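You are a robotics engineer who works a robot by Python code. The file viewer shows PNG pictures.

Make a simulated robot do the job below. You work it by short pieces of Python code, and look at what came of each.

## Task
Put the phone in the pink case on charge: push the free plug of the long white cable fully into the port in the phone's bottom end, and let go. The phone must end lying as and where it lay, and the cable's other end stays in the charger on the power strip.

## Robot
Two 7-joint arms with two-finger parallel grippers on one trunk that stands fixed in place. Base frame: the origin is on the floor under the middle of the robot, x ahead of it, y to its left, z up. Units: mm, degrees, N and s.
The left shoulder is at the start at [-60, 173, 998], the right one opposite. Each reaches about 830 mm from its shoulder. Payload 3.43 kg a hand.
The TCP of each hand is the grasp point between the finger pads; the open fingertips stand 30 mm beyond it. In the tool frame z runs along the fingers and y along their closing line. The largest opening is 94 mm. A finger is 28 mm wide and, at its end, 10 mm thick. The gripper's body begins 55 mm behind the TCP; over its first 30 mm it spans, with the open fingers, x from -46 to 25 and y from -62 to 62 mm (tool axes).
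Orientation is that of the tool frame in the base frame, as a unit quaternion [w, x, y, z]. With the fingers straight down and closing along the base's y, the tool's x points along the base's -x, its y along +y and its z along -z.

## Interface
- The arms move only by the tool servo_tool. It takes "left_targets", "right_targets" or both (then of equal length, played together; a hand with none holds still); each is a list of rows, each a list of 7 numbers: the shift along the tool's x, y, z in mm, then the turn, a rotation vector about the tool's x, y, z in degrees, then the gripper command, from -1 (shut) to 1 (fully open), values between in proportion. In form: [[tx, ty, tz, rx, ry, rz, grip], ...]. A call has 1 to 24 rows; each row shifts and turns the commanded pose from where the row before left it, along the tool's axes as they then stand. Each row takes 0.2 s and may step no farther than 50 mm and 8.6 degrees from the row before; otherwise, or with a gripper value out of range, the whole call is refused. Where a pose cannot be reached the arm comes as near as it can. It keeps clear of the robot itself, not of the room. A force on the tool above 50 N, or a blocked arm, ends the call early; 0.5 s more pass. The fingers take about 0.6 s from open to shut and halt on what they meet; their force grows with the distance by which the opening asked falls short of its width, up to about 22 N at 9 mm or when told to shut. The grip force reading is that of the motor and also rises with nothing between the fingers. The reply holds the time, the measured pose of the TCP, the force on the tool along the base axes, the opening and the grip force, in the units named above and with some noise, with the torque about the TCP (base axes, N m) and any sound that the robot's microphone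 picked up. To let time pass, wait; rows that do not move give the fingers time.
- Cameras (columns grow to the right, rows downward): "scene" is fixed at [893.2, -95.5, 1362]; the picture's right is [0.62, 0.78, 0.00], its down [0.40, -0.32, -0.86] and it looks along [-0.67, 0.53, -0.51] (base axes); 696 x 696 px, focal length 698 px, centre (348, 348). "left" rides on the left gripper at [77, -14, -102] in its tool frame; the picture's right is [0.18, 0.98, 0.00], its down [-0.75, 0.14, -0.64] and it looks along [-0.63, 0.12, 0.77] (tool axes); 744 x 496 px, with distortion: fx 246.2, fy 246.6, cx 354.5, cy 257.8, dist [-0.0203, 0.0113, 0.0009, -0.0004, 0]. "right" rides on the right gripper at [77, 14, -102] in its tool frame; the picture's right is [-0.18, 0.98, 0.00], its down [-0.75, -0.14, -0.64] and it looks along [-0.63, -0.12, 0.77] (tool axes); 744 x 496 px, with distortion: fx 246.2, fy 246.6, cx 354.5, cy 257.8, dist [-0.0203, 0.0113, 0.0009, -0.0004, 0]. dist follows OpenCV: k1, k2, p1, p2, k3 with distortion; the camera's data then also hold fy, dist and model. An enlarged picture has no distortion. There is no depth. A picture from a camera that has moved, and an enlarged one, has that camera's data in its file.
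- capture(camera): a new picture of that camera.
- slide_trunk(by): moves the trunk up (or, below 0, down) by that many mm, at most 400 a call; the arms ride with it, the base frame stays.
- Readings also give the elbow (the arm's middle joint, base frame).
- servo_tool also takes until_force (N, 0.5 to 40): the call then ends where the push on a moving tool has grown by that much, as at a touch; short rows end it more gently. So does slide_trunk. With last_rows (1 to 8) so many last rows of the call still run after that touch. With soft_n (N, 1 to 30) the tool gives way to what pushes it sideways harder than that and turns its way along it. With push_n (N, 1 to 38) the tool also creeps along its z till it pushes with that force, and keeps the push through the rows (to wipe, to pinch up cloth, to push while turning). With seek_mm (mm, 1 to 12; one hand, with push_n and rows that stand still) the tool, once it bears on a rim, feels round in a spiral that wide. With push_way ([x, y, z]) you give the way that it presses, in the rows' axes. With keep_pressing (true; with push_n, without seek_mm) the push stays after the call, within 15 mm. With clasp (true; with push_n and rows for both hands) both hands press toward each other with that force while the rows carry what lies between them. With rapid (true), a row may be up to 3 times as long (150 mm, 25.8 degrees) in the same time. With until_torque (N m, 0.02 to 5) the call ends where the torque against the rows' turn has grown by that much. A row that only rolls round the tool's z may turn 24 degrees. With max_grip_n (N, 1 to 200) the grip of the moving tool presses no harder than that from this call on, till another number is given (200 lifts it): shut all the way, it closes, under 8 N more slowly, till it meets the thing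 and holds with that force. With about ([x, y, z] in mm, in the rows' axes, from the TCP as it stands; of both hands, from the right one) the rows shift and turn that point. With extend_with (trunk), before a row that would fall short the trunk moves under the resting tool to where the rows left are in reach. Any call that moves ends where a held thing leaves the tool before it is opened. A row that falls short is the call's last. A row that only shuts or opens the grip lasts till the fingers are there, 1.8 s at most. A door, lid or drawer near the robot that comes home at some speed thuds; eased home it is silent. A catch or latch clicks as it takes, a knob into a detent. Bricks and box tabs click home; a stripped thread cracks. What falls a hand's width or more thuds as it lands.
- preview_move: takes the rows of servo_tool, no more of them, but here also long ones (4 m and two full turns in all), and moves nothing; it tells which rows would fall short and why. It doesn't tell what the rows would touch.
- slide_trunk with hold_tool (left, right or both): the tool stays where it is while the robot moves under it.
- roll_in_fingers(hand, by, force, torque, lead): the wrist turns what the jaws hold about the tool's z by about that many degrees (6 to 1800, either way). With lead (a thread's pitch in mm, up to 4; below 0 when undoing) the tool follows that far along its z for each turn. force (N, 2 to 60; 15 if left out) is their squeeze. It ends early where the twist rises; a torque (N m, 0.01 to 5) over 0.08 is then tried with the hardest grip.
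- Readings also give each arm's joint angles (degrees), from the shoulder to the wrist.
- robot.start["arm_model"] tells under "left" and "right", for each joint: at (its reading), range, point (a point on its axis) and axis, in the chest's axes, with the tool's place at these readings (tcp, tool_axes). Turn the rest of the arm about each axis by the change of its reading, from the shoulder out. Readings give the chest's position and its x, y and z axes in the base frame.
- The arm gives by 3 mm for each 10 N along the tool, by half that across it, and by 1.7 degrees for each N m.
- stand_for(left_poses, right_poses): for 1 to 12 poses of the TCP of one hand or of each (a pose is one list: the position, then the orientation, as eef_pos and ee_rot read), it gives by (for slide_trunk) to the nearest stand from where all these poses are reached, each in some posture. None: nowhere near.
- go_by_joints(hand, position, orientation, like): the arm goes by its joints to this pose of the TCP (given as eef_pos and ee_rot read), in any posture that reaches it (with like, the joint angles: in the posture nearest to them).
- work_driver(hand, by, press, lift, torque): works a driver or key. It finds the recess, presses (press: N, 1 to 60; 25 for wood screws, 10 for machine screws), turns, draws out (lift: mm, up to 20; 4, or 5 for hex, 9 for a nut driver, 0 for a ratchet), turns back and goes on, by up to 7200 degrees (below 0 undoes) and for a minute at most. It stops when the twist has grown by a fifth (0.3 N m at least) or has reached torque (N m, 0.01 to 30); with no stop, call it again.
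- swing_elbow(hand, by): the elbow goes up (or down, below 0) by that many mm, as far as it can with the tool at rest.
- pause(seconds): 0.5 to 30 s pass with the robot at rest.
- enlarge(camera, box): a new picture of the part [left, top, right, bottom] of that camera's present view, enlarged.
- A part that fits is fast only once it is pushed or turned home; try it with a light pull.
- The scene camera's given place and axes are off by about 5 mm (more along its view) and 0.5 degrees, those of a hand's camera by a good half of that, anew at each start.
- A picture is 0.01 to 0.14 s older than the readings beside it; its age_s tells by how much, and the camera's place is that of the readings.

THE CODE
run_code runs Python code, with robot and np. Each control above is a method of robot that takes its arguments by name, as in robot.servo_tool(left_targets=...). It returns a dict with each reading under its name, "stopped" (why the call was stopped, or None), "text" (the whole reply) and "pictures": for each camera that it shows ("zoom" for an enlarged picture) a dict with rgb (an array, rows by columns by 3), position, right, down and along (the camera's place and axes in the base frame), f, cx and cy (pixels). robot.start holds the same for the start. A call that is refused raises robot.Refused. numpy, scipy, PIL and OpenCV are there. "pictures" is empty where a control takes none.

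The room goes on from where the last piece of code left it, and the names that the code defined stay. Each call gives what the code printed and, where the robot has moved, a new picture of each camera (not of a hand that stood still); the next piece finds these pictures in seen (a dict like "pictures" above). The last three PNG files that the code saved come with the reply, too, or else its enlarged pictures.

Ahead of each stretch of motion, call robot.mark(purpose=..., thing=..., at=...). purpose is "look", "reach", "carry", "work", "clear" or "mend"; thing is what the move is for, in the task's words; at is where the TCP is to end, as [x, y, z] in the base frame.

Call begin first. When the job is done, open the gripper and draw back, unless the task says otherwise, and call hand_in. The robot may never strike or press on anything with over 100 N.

Request:
begin()

```text
The code runs in /workdir/runs/start0.
time_s: 0.0
left_eef_pos: [56.6, 526.5, 976.6]
left_ee_rot: [0.0, 0.0, 1.0, 0.001]
left_contact_force: [-0.5, 0.7, 0.9]
left_moment: [0.03, 0.02, -0.02]
left_width: 93.8
left_grip_force: 0.0
left_joint angles: [55.8, -10.5, -13.1, 109.8, -1.6, 58.7, -70.1]
left_elbow: [-36.4, 268.0, 1307.5]
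right_eef_pos: [362.8, 26.7, 1045.5]
right_ee_rot: [0.0, 0.0, 1.0, 0.0]
right_contact_force: [-0.1, -0.4, 0.0]
right_moment: [0.01, -0.01, 0.03]
right_width: 93.7
right_grip_force: 0.1
right_joint angles: [-28.6, 29.0, 14.3, 76.1, -27.6, 83.7, 45.1]
right_elbow: [137.2, -171.9, 1255.2]
trunk travel left (down, up): [-275.0, 60.0]
chest position: [-89.9, 0.7, 1002.4]
chest axes: [[0.9891, 0.0004, -0.1472], [-0.0004, 1.0, 0.0], [0.1472, 0.0001, 0.9891]]
at 0 s; pictures: scene, right, left
```

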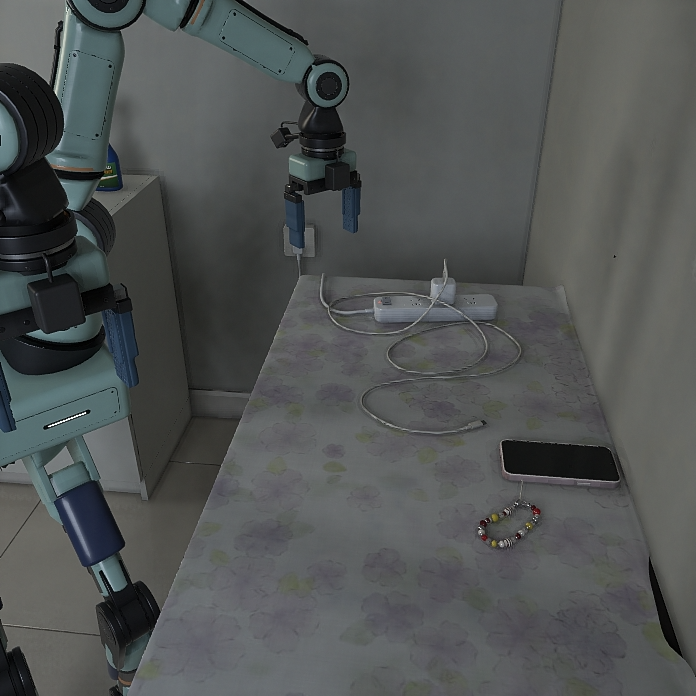

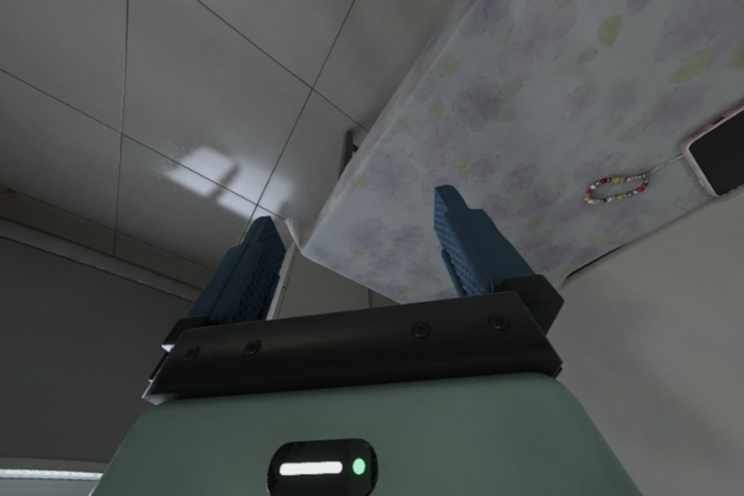

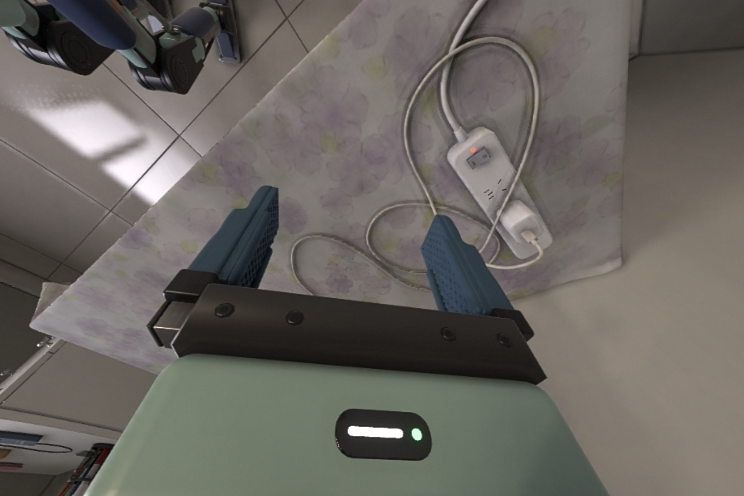

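```python
import numpy as np, cv2
from PIL import Image
print(robot.start.keys())
for k,v in robot.start['pictures'].items():
    print(k,{a:(b if a!='rgb' else b.shape) for a,b in v.items()})
print(robot.start['arm_model'])
r=robot.enlarge(camera='scene',box=[450,390,650,590]); z1=r['pictures']['zoom']
print({a:(b if a!='rgb' else b.shape) for a,b in z1.items()})
Image.fromarray(z1['rgb']).save('z1.png')
r=robot.enlarge(camera='scene',box=[420,380,536,496]); z2=r['pictures']['zoom']
Image.fromarray(z2['rgb']).save('z2.png')
r=robot.enlarge(camera='scene',box=[300,230,550,480]); z3=r['pictures']['zoom']
Image.fromarray(z3['rgb']).save('z3.png')
```

```text
dict_keys(['stopped', 'text', 'time_s', 'left_eef_pos', 'left_ee_rot', 'left_contact_force', 'left_moment', 'left_width', 'left_grip_force', 'left_joint angles', 'left_elbow', 'right_eef_pos', 'right_ee_rot', 'right_contact_force', 'right_moment', 'right_width', 'right_grip_force', 'right_joint angles', 'right_elbow', 'trunk travel left (down, up)', 'chest position', 'chest axes', 'pictures', 'arm_model'])
scene {'position': array([ 893.2,  -95.5, 1362. ]), 'right': array([0.622, 0.783, 0.   ]), 'down': array([ 0.4024, -0.3197, -0.8578]), 'along': array([-0.6717,  0.5335, -0.5139]), 'f': 698.0, 'cx': 348.0, 'cy': 348.0, 'age_s': 0.065, 'rgb': (696, 696, 3)}
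right {'position': array([ 285.3,   40.4, 1148. ]), 'right': array([ 1.840e-01,  9.829e-01, -7.000e-04]), 'down': array([ 0.7531, -0.1405,  0.6427]), 'along': array([ 0.6316, -0.1188, -0.7661]), 'f': 246.2, 'cx': 354.5, 'cy': 257.8, 'fy': 246.6, 'dist': array([-0.0203,  0.0113,  0.0009, -0.0004,  0.    ]), 'model': 'radial', 'age_s': 0.042, 'rgb': (496, 744, 3)}
left {'position': array([ -20.4,  511.7, 1078.7]), 'right': array([-1.831e-01,  9.831e-01,  2.000e-04]), 'down': array([0.7537, 0.1403, 0.6421]), 'along': array([ 0.6312,  0.1177, -0.7667]), 'f': 246.2, 'cx': 354.5, 'cy': 257.8, 'fy': 246.6, 'dist': array([-0.0203,  0.0113,  0.0009, -0.0004,  0.    ]), 'model': 'radial', 'age_s': 0.025, 'rgb': (496, 744, 3)}
{'left': {'at': [55.8, -10.45, -13.13, 109.85, -1.64, 58.66, -70.08], 'range': [[-129.0, 129.0], [-84.0, 118.0], [-147.0, 147.0], [2.0, 147.0], [-164.0, 164.0], [-115.0, 115.0], [-172.0, 172.0]], 'point': [[30.0, 119.2, -148.5], [30.0, 173.4, 0.0], [20.1, 192.4, 94.3], [9.6, 269.5, 309.1], [45.1, 363.7, 295.0], [118.8, 526.2, 199.5], [129.1, 526.2, 130.3]], 'axis': [[0.0, 0.3429, 0.9394], [-0.8271, 0.5281, -0.1928], [0.102, -0.1963, -0.9752], [-0.931, 0.3266, -0.1631], [-0.3643, -0.803, 0.4717], [-0.93, 0.3407, -0.1383], [-0.1471, 0.0001, 0.9891]], 'slides': [False, False, False, False, False, False, False], 'tcp': [149.0, 526.2, -3.3], 'tool_axes': [[-0.9891, 0.0, -0.1471], [0.0, 1.0, -0.0001], [0.1471, -0.0001, -0.9891]]}, 'right': {'at': [-28.62, 29.01, 14.27, 76.08, -27.61, 83.73, 45.11], 'range': [[-129.0, 129.0], [-84.0, 118.0], [-147.0, 147.0], [2.0, 147.0], [-164.0, 164.0], [-115.0, 115.0], [-172.0, 172.0]], 'point': [[30.0, -119.2, -148.5], [30.0, -173.4, 0.0], [71.2, -181.3, 87.2], [189.5, -173.3, 282.4], [266.4, -115.4, 315.0], [410.1, 27.1, 314.1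], [420.4, 27.1, 244.8]], 'axis': [[0.0, 0.3429, -0.9394], [-0.4789, 0.8246, 0.301], [0.4258, -0.0817, 0.9012], [-0.6534, 0.6612, 0.3686], [0.71, 0.7042, -0.0046], [-0.7007, 0.7058, -0.1042], [0.1473, 0.0002, -0.9891]], 'slides': [False, False, False, False, False, False, False], 'tcp': [440.3, 27.1, 111.3], 'tool_axes': [[-0.9891, 0.0, -0.1473], [0.0, 1.0, 0.0002], [0.1473, 0.0002, -0.9891]]}}
{'position': array([ 893.2,  -95.5, 1362. ]), 'right': array([0.622, 0.783, 0.   ]), 'down': array([ 0.4024, -0.3197, -0.8578]), 'along': array([-0.6717,  0.5335, -0.5139]), 'f': 2429.1, 'cx': -355.0, 'cy': -146.2, 'age_s': 0.065, 'rgb': (696, 696, 3)}
at 0 s; pictures: z1.png, z2.png, z3.png
```

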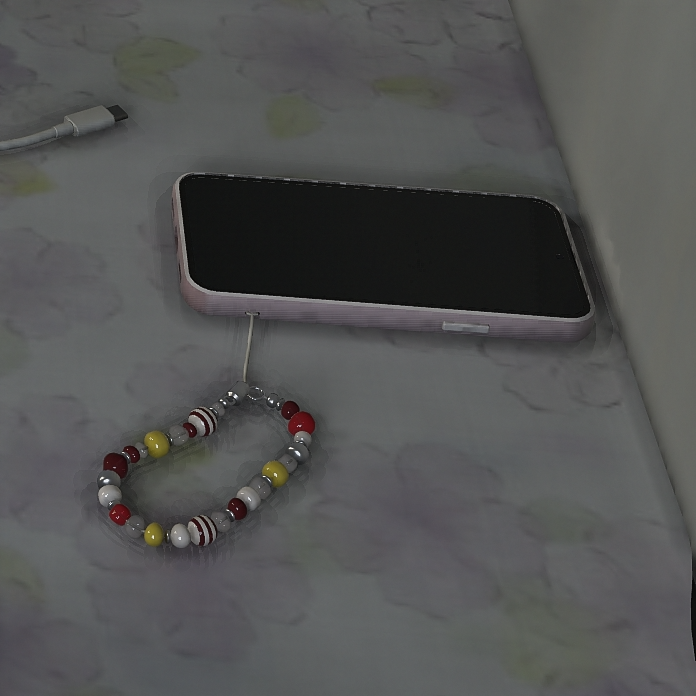

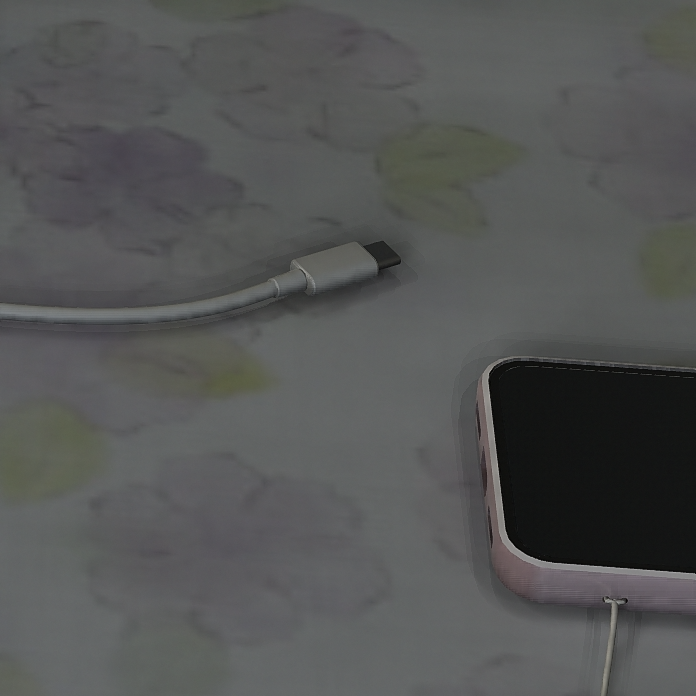

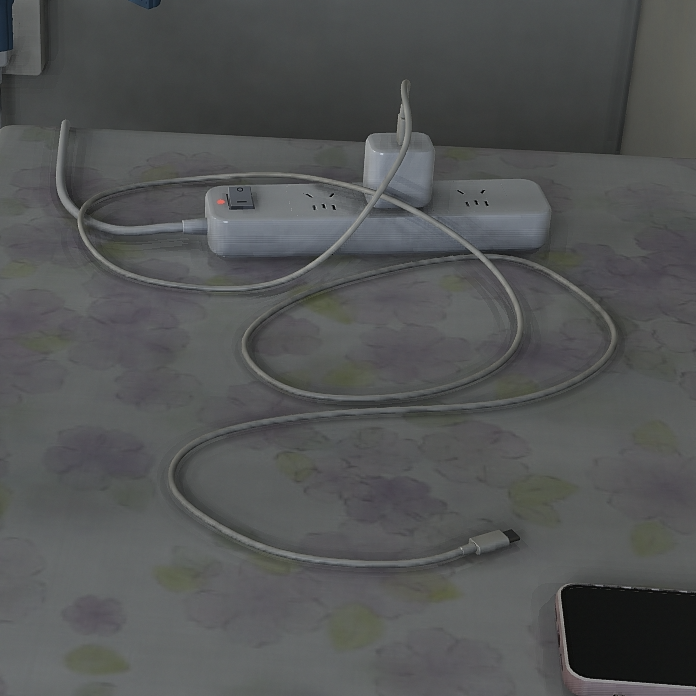

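```python
from scipy.spatial.transform import Rotation as Rot
def ray(p,u,v):
    if 'dist' in p and p.get('dist') is not None and np.any(p['dist']):
        K=np.array([[p['f'],0,p['cx']],[0,p.get('fy',p['f']),p['cy']],[0,0,1.]])
        x,y=cv2.undistortPoints(np.array([[[u,v]]],float),K,np.array(p['dist'],float))[0,0]
    else:
        x=(u-p['cx'])/p['f']; y=(v-p['cy'])/p.get('fy',p['f'])
    d=np.array(p['right'])*x+np.array(p['down'])*y+np.array(p['along'])
    return np.array(p['position'],float), d/np.linalg.norm(d)
def onz(p,u,v,z):
    o,d=ray(p,u,v); return o+d*(z-o[2])/d[2]
def tri(*obs):
    A=np.zeros((3,3));b=np.zeros(3);rs=[]
    for p,u,v in obs:
        o,d=ray(p,u,v);M=np.eye(3)-np.outer(d,d);A+=M;b+=M@o;rs.append((M,o))
    X=np.linalg.solve(A,b)
    return X,[float(np.linalg.norm(M@(X-o))) for M,o in rs]
def proj(p,X):
    d=np.array(X,float)-p['position']; c=np.array([d@p['right'],d@p['down'],d@p['along']])
    if 'dist' in p and p.get('dist') is not None and np.any(p['dist']):
        K=np.array([[p['f'],0,p['cx']],[0,p.get('fy',p['f']),p['cy']],[0,0,1.]])
        return cv2.projectPoints(c[None],np.zeros(3),np.zeros(3),K,np.array(p['dist'],float))[0][0,0]
    return np.array([p['cx']+p['f']*c[0]/c[2],p['cy']+p.get('fy',p['f'])*c[1]/c[2]])
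def zoom(cam,box,name,gain=1.0,gamma=1.0):
    z=robot.enlarge(camera=cam,box=box)['pictures']['zoom']
    im=(np.clip((z['rgb']/255.*gain),0,1)**gamma*255).astype(np.uint8)
    Image.fromarray(im).save(name); return z
np.set_printoptions(precision=2,suppress=True)
S0=robot.start['pictures']
zr=zoom('right',[564,70,744,250],'a.png',1.5)
zl=zoom('left',[400,90,600,290],'b.png',1.2)
zl2=zoom('left',[260,150,460,350],'c.png',1.2)
print({a:(b if a!='rgb' else b.shape) for a,b in zr.items()})
```

```text
{'position': array([ 285.3,   40.4, 1148. ]), 'right': array([ 0.18,  0.98, -0.  ]), 'down': array([ 0.75, -0.14,  0.64]), 'along': array([ 0.63, -0.12, -0.77]), 'f': 678.7, 'cx': -324.8, 'cy': 522.3, 'age_s': 0.042, 'rgb': (500, 744, 3)}
at 0 s; pictures: a.png, b.png, c.png
```

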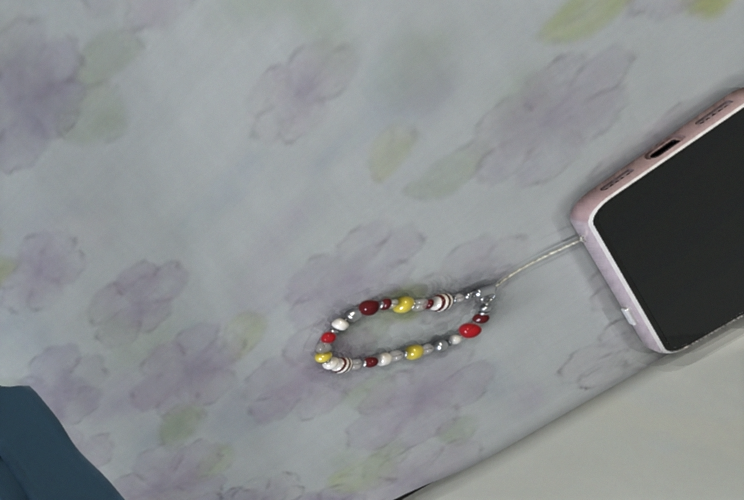

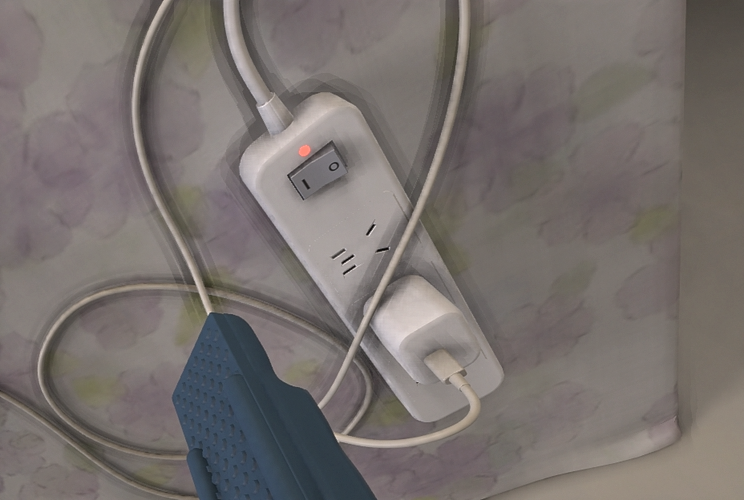

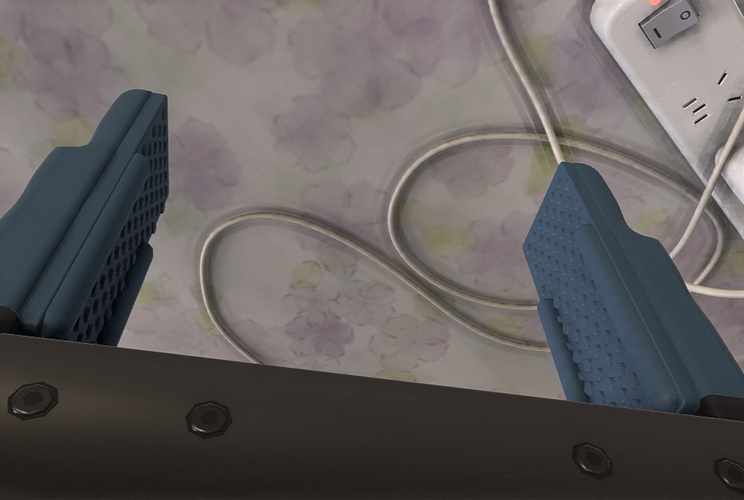

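```python
for name,a,b in [('redbig',(301,424),(470,330)),('yel1',(156,444),(403,304)),('yel2',(274,472),(415,352)),('yel3',(154,534),(323,357)),('darkred',(115,464),(369,307)),('red2',(120,514),(328,338)),('hole',(252,315),(582,239))]:
    print(name,tri((z1,*a),(zr,*b)))
print('led',tri((z3,221,202),(zl,304,151)))
zz=zoom('right',[684,100,744,200],'a.png',1.5)
zs=zoom('scene',[480,420,640,510],'b.png',1.8)
zs2=zoom('scene',[440,400,556,516],'c.png',1.8)
```

```text
redbig (array([545.02, 476.41, 756.94]), [3.8320257401325937, 3.8320257401327154])
yel1 (array([519.99, 429.39, 756.6 ]), [3.6523805989506304, 3.652380598950458])
yel2 (array([554.35, 450.26, 757.61]), [3.8895151178580543, 3.8895151178581866])
yel3 (array([547.9 , 396.64, 757.37]), [3.601968228093812, 3.6019682280938983])
darkred (array([518.1 , 410.42, 757.09]), [3.4183142211966184, 3.418314221196668])
red2 (array([534.82, 394.54, 757.26]), [3.5629577450377643, 3.562957745037887])
hole (array([497.19, 508.2 , 756.39]), [3.9692835146934384, 3.9692835146934793])
led (array([ 38.14, 660.74, 778.1 ]), [3.3749907516525672, 3.3749907516527364])
at 0 s; pictures: a.png, b.png, c.png
```

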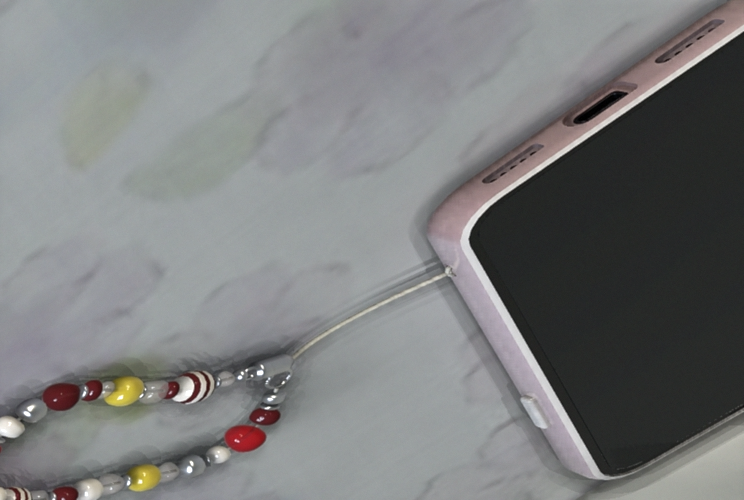

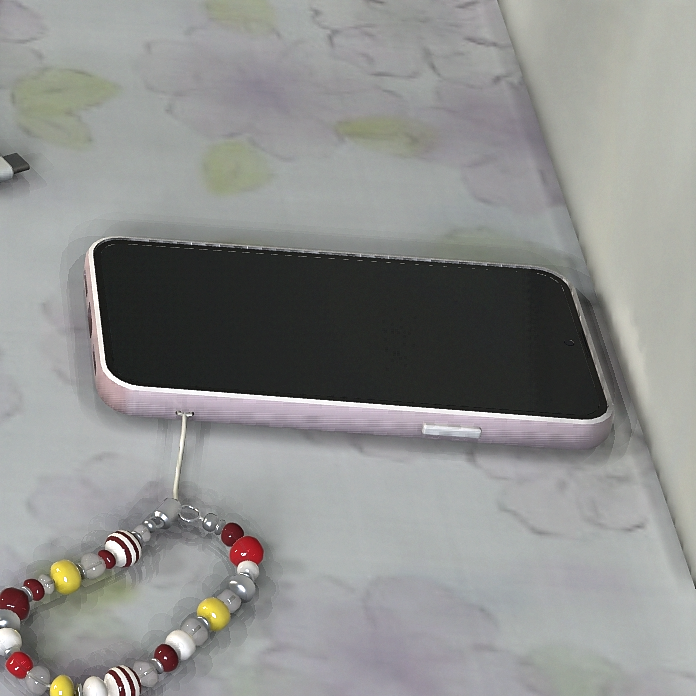

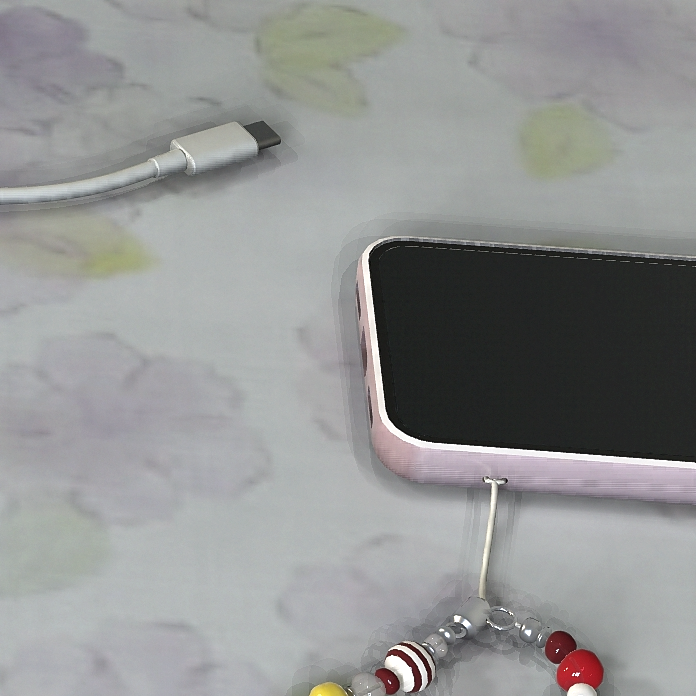

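```python
ZT=752
for n,(u,v) in dict(far1=(120,237),far2=(530,266),near1=(140,388),near2=(580,422),bot1=(88,260),bot2=(100,365),top1=(577,290),top2=(608,402)).items():
    print(n,onz(zs,u,v,ZT+11))
for n,(u,v) in dict(w1=(498,0),w2=(570,230),w3=(696,585)).items(): print(n,onz(zs,u,v,ZT))
for n,(u,v) in dict(tip=(271,131),front=(247,138),back=(180,157),relief=(155,168),c=(80,190),c2=(0,196)).items(): print(n,onz(zs2,u,v,ZT+4))
print('port R',onz(zz,598,108,ZT+5.5),'port scene',onz(zs2,364,352,ZT+5.5))
print('R bottom edge',onz(zz,490,205,ZT+11),onz(zz,740,28,ZT+11),'side',onz(zz,470,260,ZT+11),onz(zz,585,460,ZT+11))
sc=S0['scene']
for n,(u,v) in dict(tl=(302,276),tr=(565,288),bl=(130,690),wr=(650,560),w2=(696,670)).items(): print(n,onz(sc,u,v,ZT))
for (u,v) in [(440,433),(400,428),(370,412),(361,400),(375,386),(420,378),(480,375),(521,350)]: print(onz(sc,u,v,ZT+2))
```

```text
far1 [437.23 545.88 763.  ]
far2 [526.03 634.53 763.  ]
near1 [487.89 495.36 763.  ]
near2 [577.17 584.   763.  ]
bot1 [438.59 529.19 763.  ]
bot2 [473.75 494.02 763.  ]
top1 [541.88 635.77 763.  ]
top2 [577.26 598.   763.  ]
w1 [423.46 769.35 752.  ]
w2 [516.54 673.82 752.  ]
w3 [630.   563.23 752.  ]
tip [385.15 559.53 756.  ]
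front [383.46 552.96 756.  ]
back [378.64 534.93 756.  ]
relief [377.9  527.15 756.  ]
c [372.8  507.18 756.  ]
c2 [362.75 490.86 756.  ]
port R [454.5  524.93 757.5 ] port scene [454.3  512.88 757.5 ]
R bottom edge [475.48 505.78 763.  ] [436.99 541.41 763.  ] side [492.   510.38 763.  ] [572.03 590.74 763.  ]
tl [-188.24  642.78  752.  ]
tr [ 182.37 1019.29  752.  ]
bl [456.5   -9.11 752.  ]
wr [672.37 515.08 752.  ]
w2 [775.2  425.16 752.  ]
[361.54 492.26 754.  ]
[317.95 455.87 754.  ]
[261.96 447.15 754.  ]
[230.13 456.16 754.  ]
[214.56 497.08 754.  ]
[241.62 567.43 754.  ]
[294.73 648.23 754.  ]
[285.17 760.12 754.  ]
at 0 s; pictures: none, as the robot has not moved
```

```python
f1=zoom('scene',[60,280,180,400],'a.png',1.8)
f2=zoom('scene',[265,150,381,266],'b.png',1.8)
f3=zoom('scene',[560,420,660,520],'c.png',1.8)
def quat(R):
    q=Rot.from_matrix(R).as_quat(); return [q[3],q[0],q[1],q[2]]
def mat(q): return Rot.from_quat([q[1],q[2],q[3],q[0]]).as_matrix()
def toolR(xdeg,tilt=0,hdg=None):
    # tool x heading xdeg, fingers down, then leaned so the fingers point toward heading hdg by tilt
    a=np.radians(xdeg); x=np.array([np.cos(a),np.sin(a),0]); z=np.array([0,0,-1.]); y=np.cross(z,x)
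    R=np.c_[x,y,z]
    if tilt:
        h=np.radians(hdg); d=np.array([np.cos(h),np.sin(h),0]); ax=np.cross(z,d)
        R=Rot.from_rotvec(ax*np.radians(tilt)).as_matrix()@R
    return R
for t in (0,30,45,60,80):
    try:
        r=robot.stand_for(right_poses=[[495,530,790]+quat(toolR(230,t,50))]); print('right',t,r['text'])
    except Exception as e: print(e)
for xd in (225,45):
  for t in (0,15,30):
    r=robot.stand_for(left_poses=[[450,515,782]+quat(toolR(xd,t,45)),[378,532,782]+quat(toolR(xd+30,t,75))]); print('left',xd,t,r['text'])
```

```text
right 0 by: None
right 30 by: None
right 45 by: None
right 60 by: None
right 80 by: None
left 225 0 by: None
left 225 15 by: 0.0
left 225 30 by: 0.0
left 45 0 by: None
left 45 15 by: 0.0
left 45 30 by: 0.0
at 0 s; pictures: scene, a.png, b.png, c.png
```

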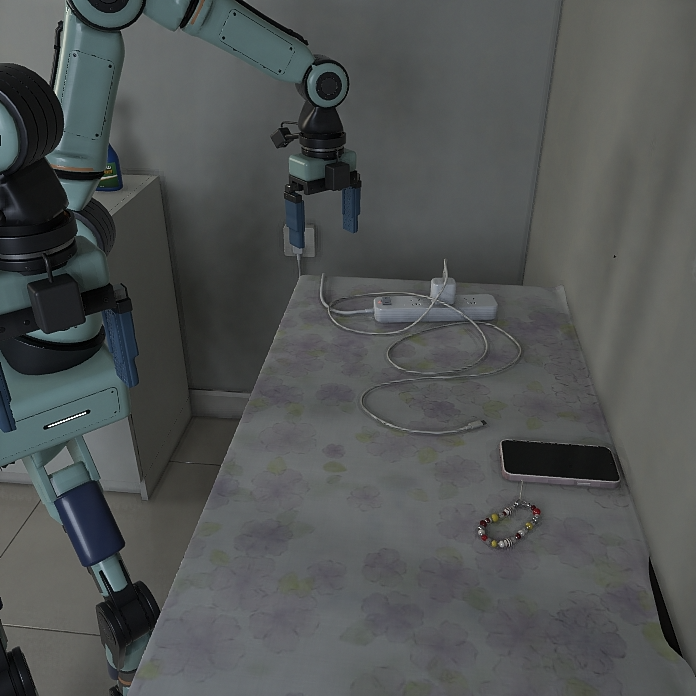

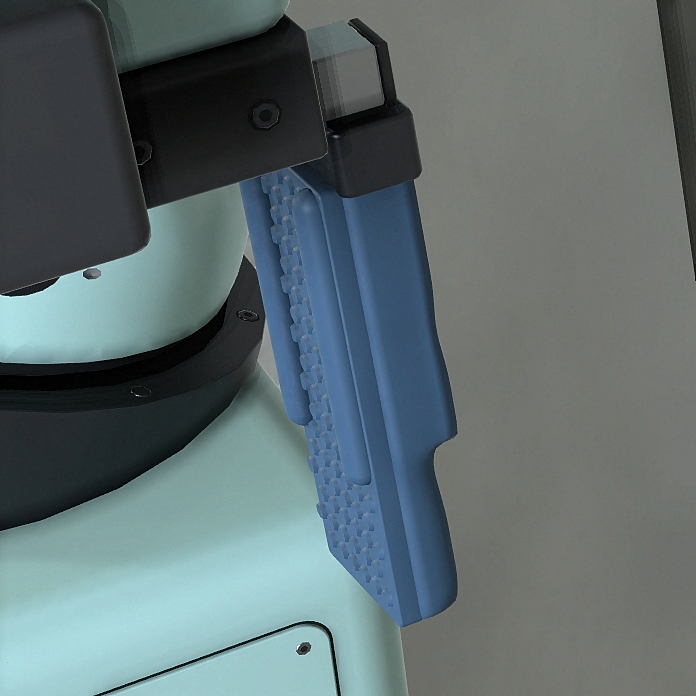

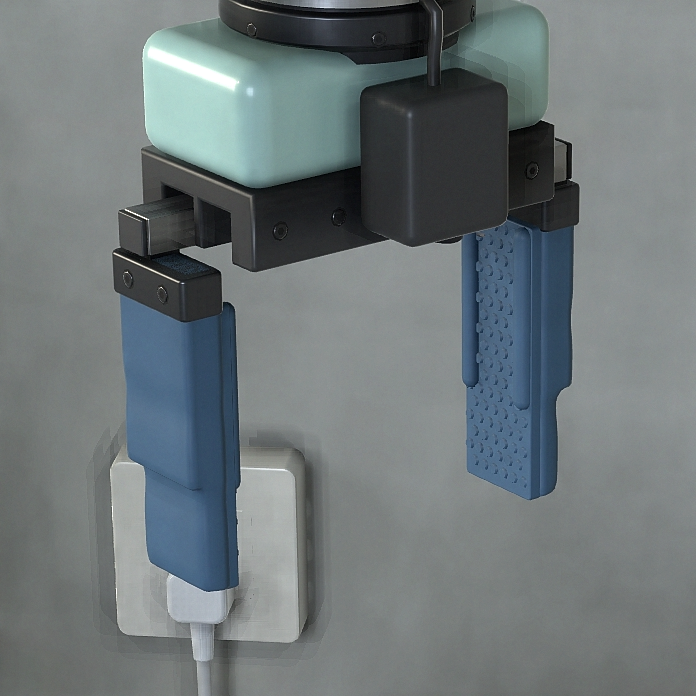

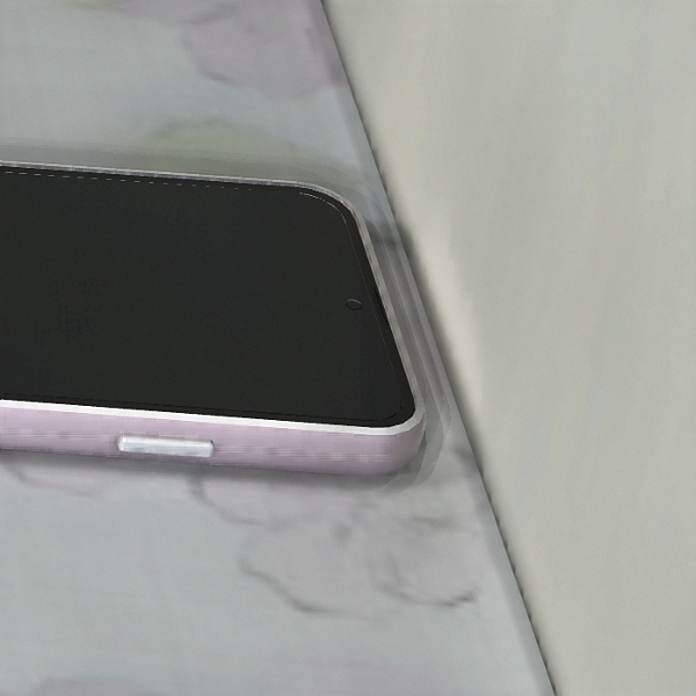

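```python
AM=robot.start['arm_model']['left']
def fk(q,cp,ca):
    R=np.eye(3);t=np.zeros(3);pts=[]
    for i in range(7):
        p=R@np.array(AM['point'][i])+t; a=R@np.array(AM['axis'][i]); a/=np.linalg.norm(a); pts.append(p)
        Ri=Rot.from_rotvec(a*np.radians(q[i]-AM['at'][i])).as_matrix()
        R=Ri@R; t=Ri@(t-p)+p
    C=np.array(ca).T
    return C@(R@np.array(AM['tcp'])+t)+cp, C@R@np.array(AM['tool_axes']).T, [C@p+cp for p in pts]
cp=np.array(robot.start['chest position']);ca=robot.start['chest axes']
for j4 in (2,10,20,30,40,50):
    q=list(AM['at']);q[3]=j4;p,R,pts=fk(q,cp,ca);print(j4,np.linalg.norm(pts[5]-pts[1]))
print(pts[1])
def step(p0,R0,p1,R1,g):
    return list(R0.T@(np.array(p1)-p0))+list(np.degrees(Rot.from_matrix(R0.T@R1).as_rotvec()))+[g]
p0=np.array(robot.start['left_eef_pos']);R0=mat(robot.start['left_ee_rot'])
for P in ([378,532,782],[430,490,784],[440,500,784],[448,508,784]):
  for t in (0,3,6):
    r=robot.stand_for(left_poses=[P+quat(toolR(225,t,45))]); print(P,t,r['text'])
r=robot.preview_move(left_targets=[step(p0,R0,[448,508,784],toolR(225),0)]);print(r['text'])
```

```text
2 621.1394512880325
10 623.831601545444
20 622.929292287062
30 617.2933779769098
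40 606.9668907689155
50 592.0287704651195
[-60.3  174.11 997.98]
[378, 532, 782] 0 by: 0.0
[378, 532, 782] 3 by: 0.0
[378, 532, 782] 6 by: 0.0
[430, 490, 784] 0 by: 0.0
[430, 490, 784] 3 by: 0.0
[430, 490, 784] 6 by: 0.0
[440, 500, 784] 0 by: None
[440, 500, 784] 3 by: 0.0
[440, 500, 784] 6 by: 0.0
[448, 508, 784] 0 by: None
[448, 508, 784] 3 by: None
[448, 508, 784] 6 by: 0.0
every row is in reach
at 0 s; pictures: scene
```

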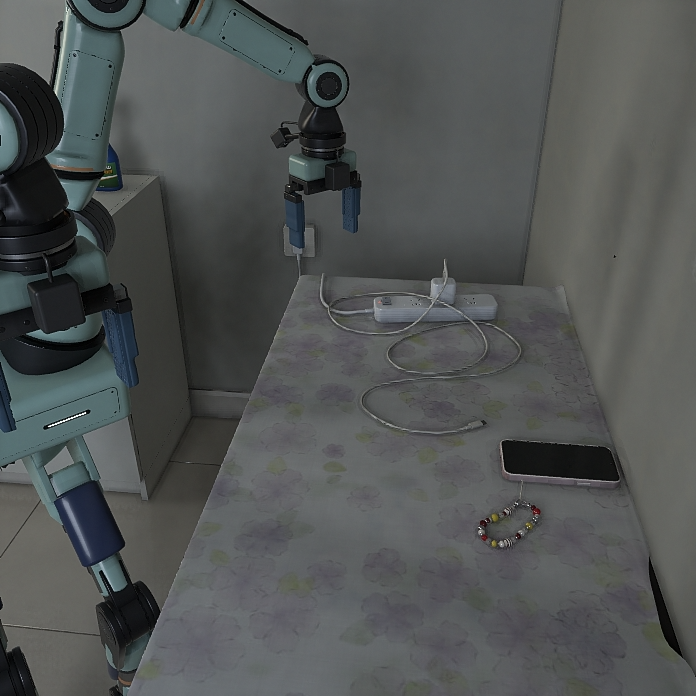

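```python
for P in ([452,512,784],[456,516,784],[460,520,784],[466,526,784],[480,540,784]):
    r=robot.preview_move(left_targets=[step(p0,R0,P,toolR(225),0)]);print(P,r['text'])
for P in ([448,508,784],[448,508,740],[448,508,700],[448,508,650],[448,508,600]):
    r=robot.stand_for(left_poses=[P+quat(toolR(225))]); print(P,r['text'])
for t in (0,30,45):
    r=robot.preview_move(left_targets=[step(p0,R0,[448,508,784],toolR(45,t,45),0)]);print(t,r['text'])
```

```text
[452, 512, 784] every row is in reach
[456, 516, 784] every row is in reach
[460, 520, 784] every row is in reach
[466, 526, 784] left hand would fall short: row 1 (row 1: the arm is stretched; short by 11.0 mm and 1.0 degrees; the last pose is in reach with the trunk moved by 50.0 mm; with extend_with the robot looks for a place from which the rows are in reach)
[480, 540, 784] left hand would fall short: row 1 (row 1: the arm is stretched; short by 36.0 mm and 4.0 degrees; no clear posture reaches the last pose from here; it does with the tool turned by [21.0, -21.0, 0.0] degrees about the base axes; with extend_with the robot looks for a place from which the rows are in reach)
[448, 508, 784] by: None
[448, 508, 740] by: None
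[448, 508, 700] by: None
[448, 508, 650] by: None
[448, 508, 600] by: None
0 every row is in reach
30 every row is in reach
45 every row is in reach
at 0 s; pictures: scene
```

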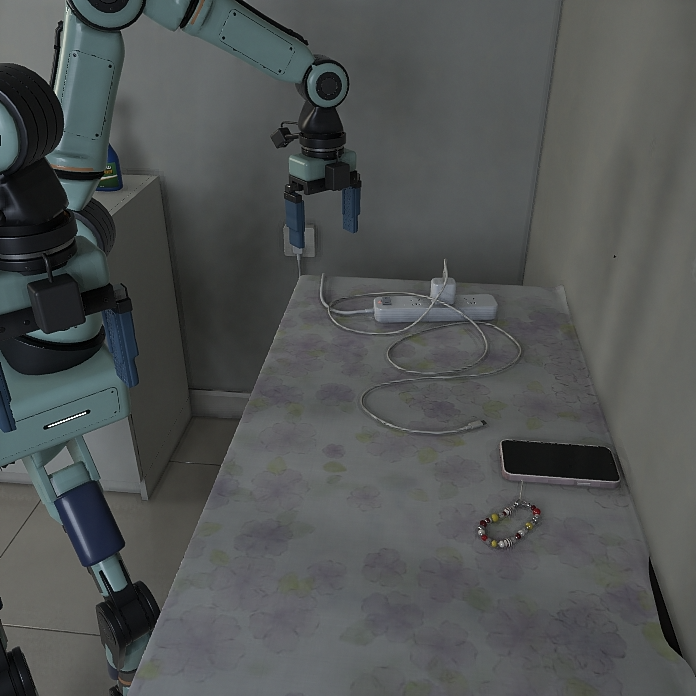

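```python
cmdP=np.array(robot.start['left_eef_pos'],float); cmdR=toolR(180); cmdG=1.0
def gw(w): return float(np.clip(w/47-1,-1,1))
def rows_to(poses,P=None,R=None):
    P=cmdP if P is None else P; R=cmdR if R is None else R; rows=[]
    for p,Rn,g in poses:
        rows.append([float(a) for a in step(P,R,p,Rn,g)]); P=np.array(p,float);R=Rn
    return rows
def line(p1,R1,g1,n,ease=True,arc=0):
    out=[];rv=Rot.from_matrix(cmdR.T@R1).as_rotvec()
    for i in range(1,n+1):
        s=i/n
        if ease: s=0.5*s+0.5*(3*s*s-2*s**3)
        out.append((cmdP+(np.array(p1)-cmdP)*s+np.array([0,0,arc*4*s*(1-s)]),cmdR@Rot.from_rotvec(rv*s).as_matrix(),cmdG+(g1-cmdG)*s))
    return out
def show(r):
    R=mat(r['left_ee_rot'])
    print('t',r['time_s'],'stopped',r['stopped'],'pos',r['left_eef_pos'],'cmd',cmdP,'xdeg %.2f'%(np.degrees(np.arctan2(R[1,0],R[0,0]))%360),'z',np.round(np.degrees(R[:2,2]),2),'F',r['left_contact_force'],'M',r['left_moment'],'w',r['left_width'],'gf',r['left_grip_force'])
    print('   q',r['left_joint angles'],'chest',r.get('chest position'))
def go(poses,**kw):
    global cmdP,cmdR,cmdG,last
    r=robot.servo_tool(left_targets=rows_to(poses),**kw)
    cmdP=np.array(poses[-1][0],float);cmdR=poses[-1][1];cmdG=poses[-1][2];last=r
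    show(r);return r
tgt=[377,528,835]
poses=line(tgt,toolR(255),gw(36),12,arc=25)
print(robot.preview_move(left_targets=rows_to(poses))['text'])
robot.mark(purpose='reach',thing='free plug of the long white cable',at=tgt)
r=go(poses); print(r['text'])
```

```text
every row is in reach
t 3.0 stopped None pos [376.2, 526.5, 835.6] cmd [377. 528. 835.] xdeg 255.05 z [-0.14  0.18] F [0.0, 0.1, -0.5] M [0.01, 0.02, 0.0] w 36.2 gf 0.0
   q [32.3, 36.4, -4.4, 64.0, -9.8, 61.3, 41.5] chest [-90.1, 0.6, 1002.4]
time_s: 3.0
left_eef_pos: [376.2, 526.5, 835.6]
left_ee_rot: [0.0, -0.609, 0.793, 0.002]
left_contact_force: [0.0, 0.1, -0.5]
left_moment: [0.01, 0.02, 0.0]
left_width: 36.2
left_grip_force: 0.0
left_joint angles: [32.3, 36.4, -4.4, 64.0, -9.8, 61.3, 41.5]
left_elbow: [150.8, 369.1, 1149.9]
right_eef_pos: [362.6, 26.5, 1045.6]
right_ee_rot: [0.0, 0.0, 1.0, 0.0]
right_contact_force: [0.2, 0.9, 0.3]
right_moment: [0.0, 0.01, 0.02]
right_width: 93.7
right_grip_force: 0.0
right_joint angles: [-28.6, 29.0, 14.3, 76.1, -27.6, 83.7, 45.1]
right_elbow: [137.2, -171.9, 1255.2]
left joints allow a turn about the tool's z of: [230.0, -160.0]
trunk travel left (down, up): [-275.0, 60.0]
chest position: [-90.1, 0.6, 1002.4]
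chest axes: [[0.9891, 0.0, -0.147], [0.0, 1.0, 0.0001], [0.147, -0.0001, 0.9891]]
at 3 s; pictures: scene, left
```

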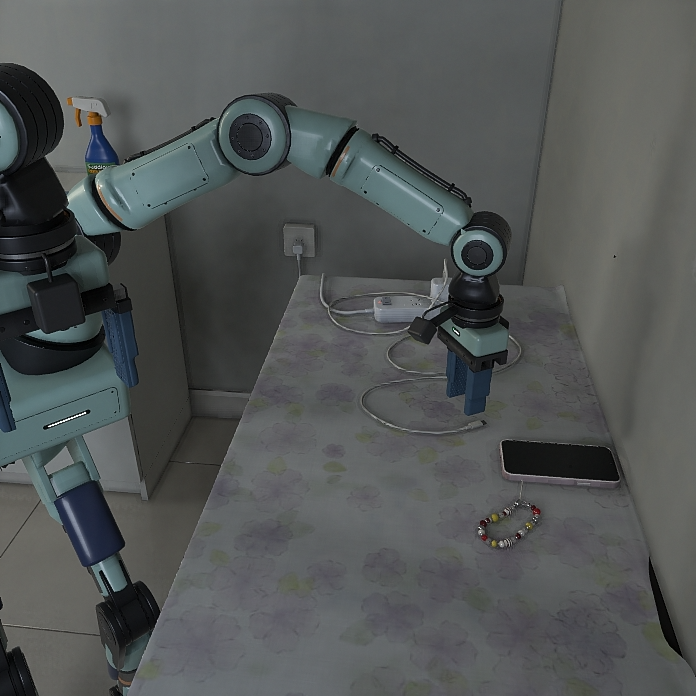

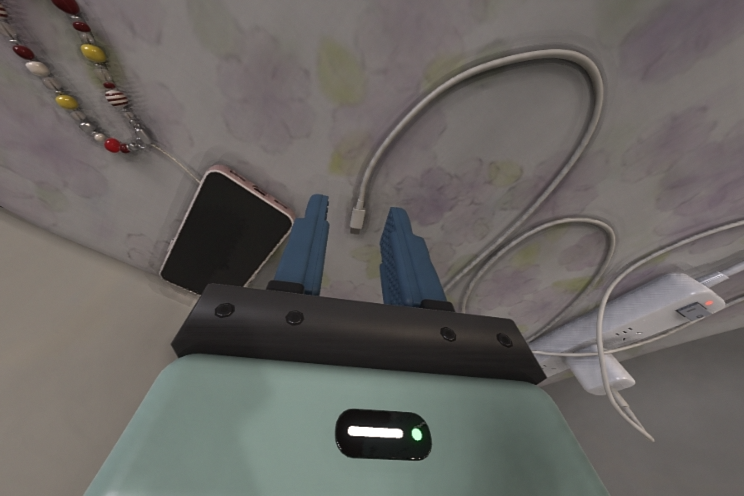

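```python
A=dict(seen); rA=last
Ap=zoom('left',[298,172,422,255],'a.png',1.3)
Aq=zoom('left',[185,150,309,233],'b.png',1.5)
As=zoom('scene',[420,350,536,466],'c.png',1.8)
print(Ap['f'],Aq['f'],A['left']['position'])
```

```text
1471.2 1461.4 [371.8 447.4 936.1]
at 3 s; pictures: a.png, b.png, c.png
```

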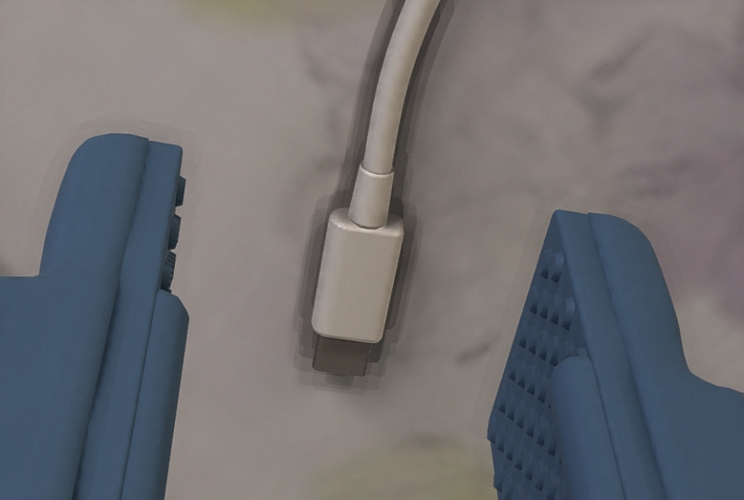

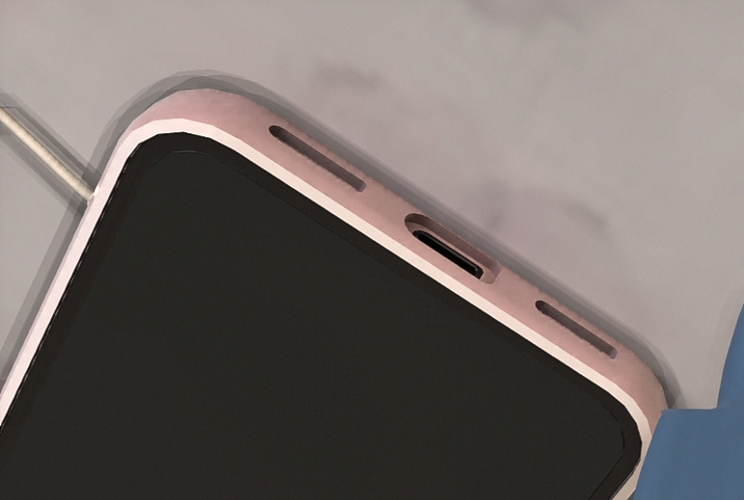

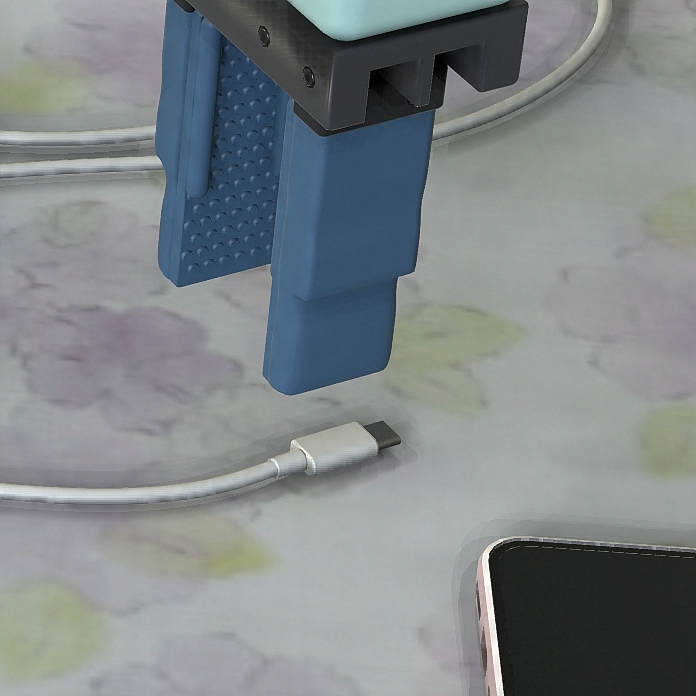

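```python
def T(r): return np.array(r['left_eef_pos'],float),mat(r['left_ee_rot'])
P,R=T(rA)
for c in [(14,18.1,30),(-14,18.1,30),(14,-18.1,30),(12.5,18.1,30),(-12.5,18.1,30),(12.5,-18.1,30)]:
    X=P+R@np.array(c); print(c,'hand',proj(Ap,X),'scene',proj(As,X))
print('tip',tri((Ap,339,373),(As,392,431)))
print('relief end',tri((Ap,377,170),(As,273,465)))
print('LED',tri((A['left'],709,302),(zl,304,151)))
print('port',tri((Aq,452,248),(zz,598,108)))
print('hole',tri((Aq,90,198),(zz,450,272)))
print('redbig',tri((A['left'],112.5,145),(zr,470,330)),tri((A['left'],112.5,145),(z1,301,424)))
for z in (750,752,754,756):
    print(z,[onz(Ap,u,v,z+3) for u,v in [(339,372),(347,340),(366,228)]],onz(Aq,452,248,z+5.5))
```

```text
(14, 18.1, 30) hand [560.74 193.09] scene [192.94 265.81]
(-14, 18.1, 30) hand [489.3  419.85] scene [296.14 238.43]
(14, -18.1, 30) hand [193.4 128.9] scene [275.62 350.1 ]
(12.5, 18.1, 30) hand [556.47 206.64] scene [198.52 264.33]
(-12.5, 18.1, 30) hand [492.73 408.96] scene [290.66 239.89]
(12.5, -18.1, 30) hand [191.47 143.29] scene [281.33 348.53]
tip (array([379.65, 571.53, 749.8 ]), [3.7710993991976376, 3.7710993991976074])
relief end (array([371.52, 539.  , 749.24]), [3.681481669657707, 3.6814816696577615])
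LED (array([ 39.19, 662.83, 779.16]), [0.8141503904733314, 0.8141503904734568])
port (array([453.1 , 525.62, 756.2 ]), [1.8001840520342363, 1.8001840520343957])
hole (array([498.19, 516.45, 754.05]), [1.379405203095481, 1.379405203095531])
redbig (array([547.5 , 485.39, 752.77]), [1.48414062841493, 1.4841406284151941]) (array([543.86, 481.78, 750.92]), [3.9482495734660543, 3.9482495734659446])
750 [array([380.86, 573.45, 753.  ]), array([379.25, 567.83, 753.  ]), array([375.29, 549.45, 753.  ])] [451.45 525.59 755.5 ]
752 [array([380.76, 572.08, 755.  ]), array([379.17, 566.52, 755.  ]), array([375.25, 548.34, 755.  ])] [450.56 524.73 757.5 ]
754 [array([380.66, 570.7 , 757.  ]), array([379.09, 565.2 , 757.  ]), array([375.21, 547.22, 757.  ])] [449.68 523.86 759.5 ]
756 [array([380.56, 569.32, 759.  ]), array([379.01, 563.89, 759.  ]), array([375.17, 546.11, 759.  ])] [448.8  522.99 761.5 ]
at 3 s; pictures: none, as the robot has not moved
```

```python
def projN(p,X):
    d=np.array(X,float)-p['position']; c=np.c_[d@p['right'],d@p['down'],d@p['along']]
    x=c[:,0]/c[:,2];y=c[:,1]/c[:,2]
    if p.get('dist') is not None and np.any(p['dist']):
        k1,k2,p1,p2,k3=p['dist'];r2=x*x+y*y;s=1+k1*r2+k2*r2*r2
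        x,y=x*s+2*p1*x*y+p2*(r2+2*x*x),y*s+p1*(r2+2*y*y)+2*p2*x*y
    return np.c_[p['cx']+p['f']*x,p['cy']+p.get('fy',p['f'])*y]
U=np.array([1,1,0])/2**.5;V=np.array([-1,1,0])/2**.5
def rect(p,z,u0,u1,v0,v1,res,U=U,V=V):
    uu,vv=np.meshgrid(np.arange(u0,u1,res),np.arange(v1,v0,-res))
    X=uu.reshape(-1,1)*U+vv.reshape(-1,1)*V+np.array([0,0,z])
    m=projN(p,X).reshape(*uu.shape,2).astype(np.float32)
    return cv2.remap(p['rgb'],m[...,0],m[...,1],cv2.INTER_CUBIC)
views={'scene':S0['scene'],'L0':S0['left'],'R0':S0['right'],'LA':A['left']}
ims={k:rect(p,750,330,860,-200,620,1.0) for k,p in views.items()}
Image.fromarray(np.clip(np.hstack(list(ims.values()))*1.6,0,255).astype(np.uint8)).save('a.png')
```

```text
at 3 s; pictures: none, as the robot has not moved
```

```python
Image.fromarray(np.clip(np.hstack(list(ims.values()))*1.6,0,255).astype(np.uint8)).save('/workdir/runs/start0/top.png')
import os;print(os.getcwd(),os.listdir('.'))
```

```text
/workdir/runs/start0 ['now.json', '.link', '.new', 'a.png', 'top.png', '.mark', 'c.png', '.shown', 'z3.png', 'z1.png', 'printed.txt', 'pics', 'z2.png', 'b.png']
at 3 s; pictures: none, as the robot has not moved
```

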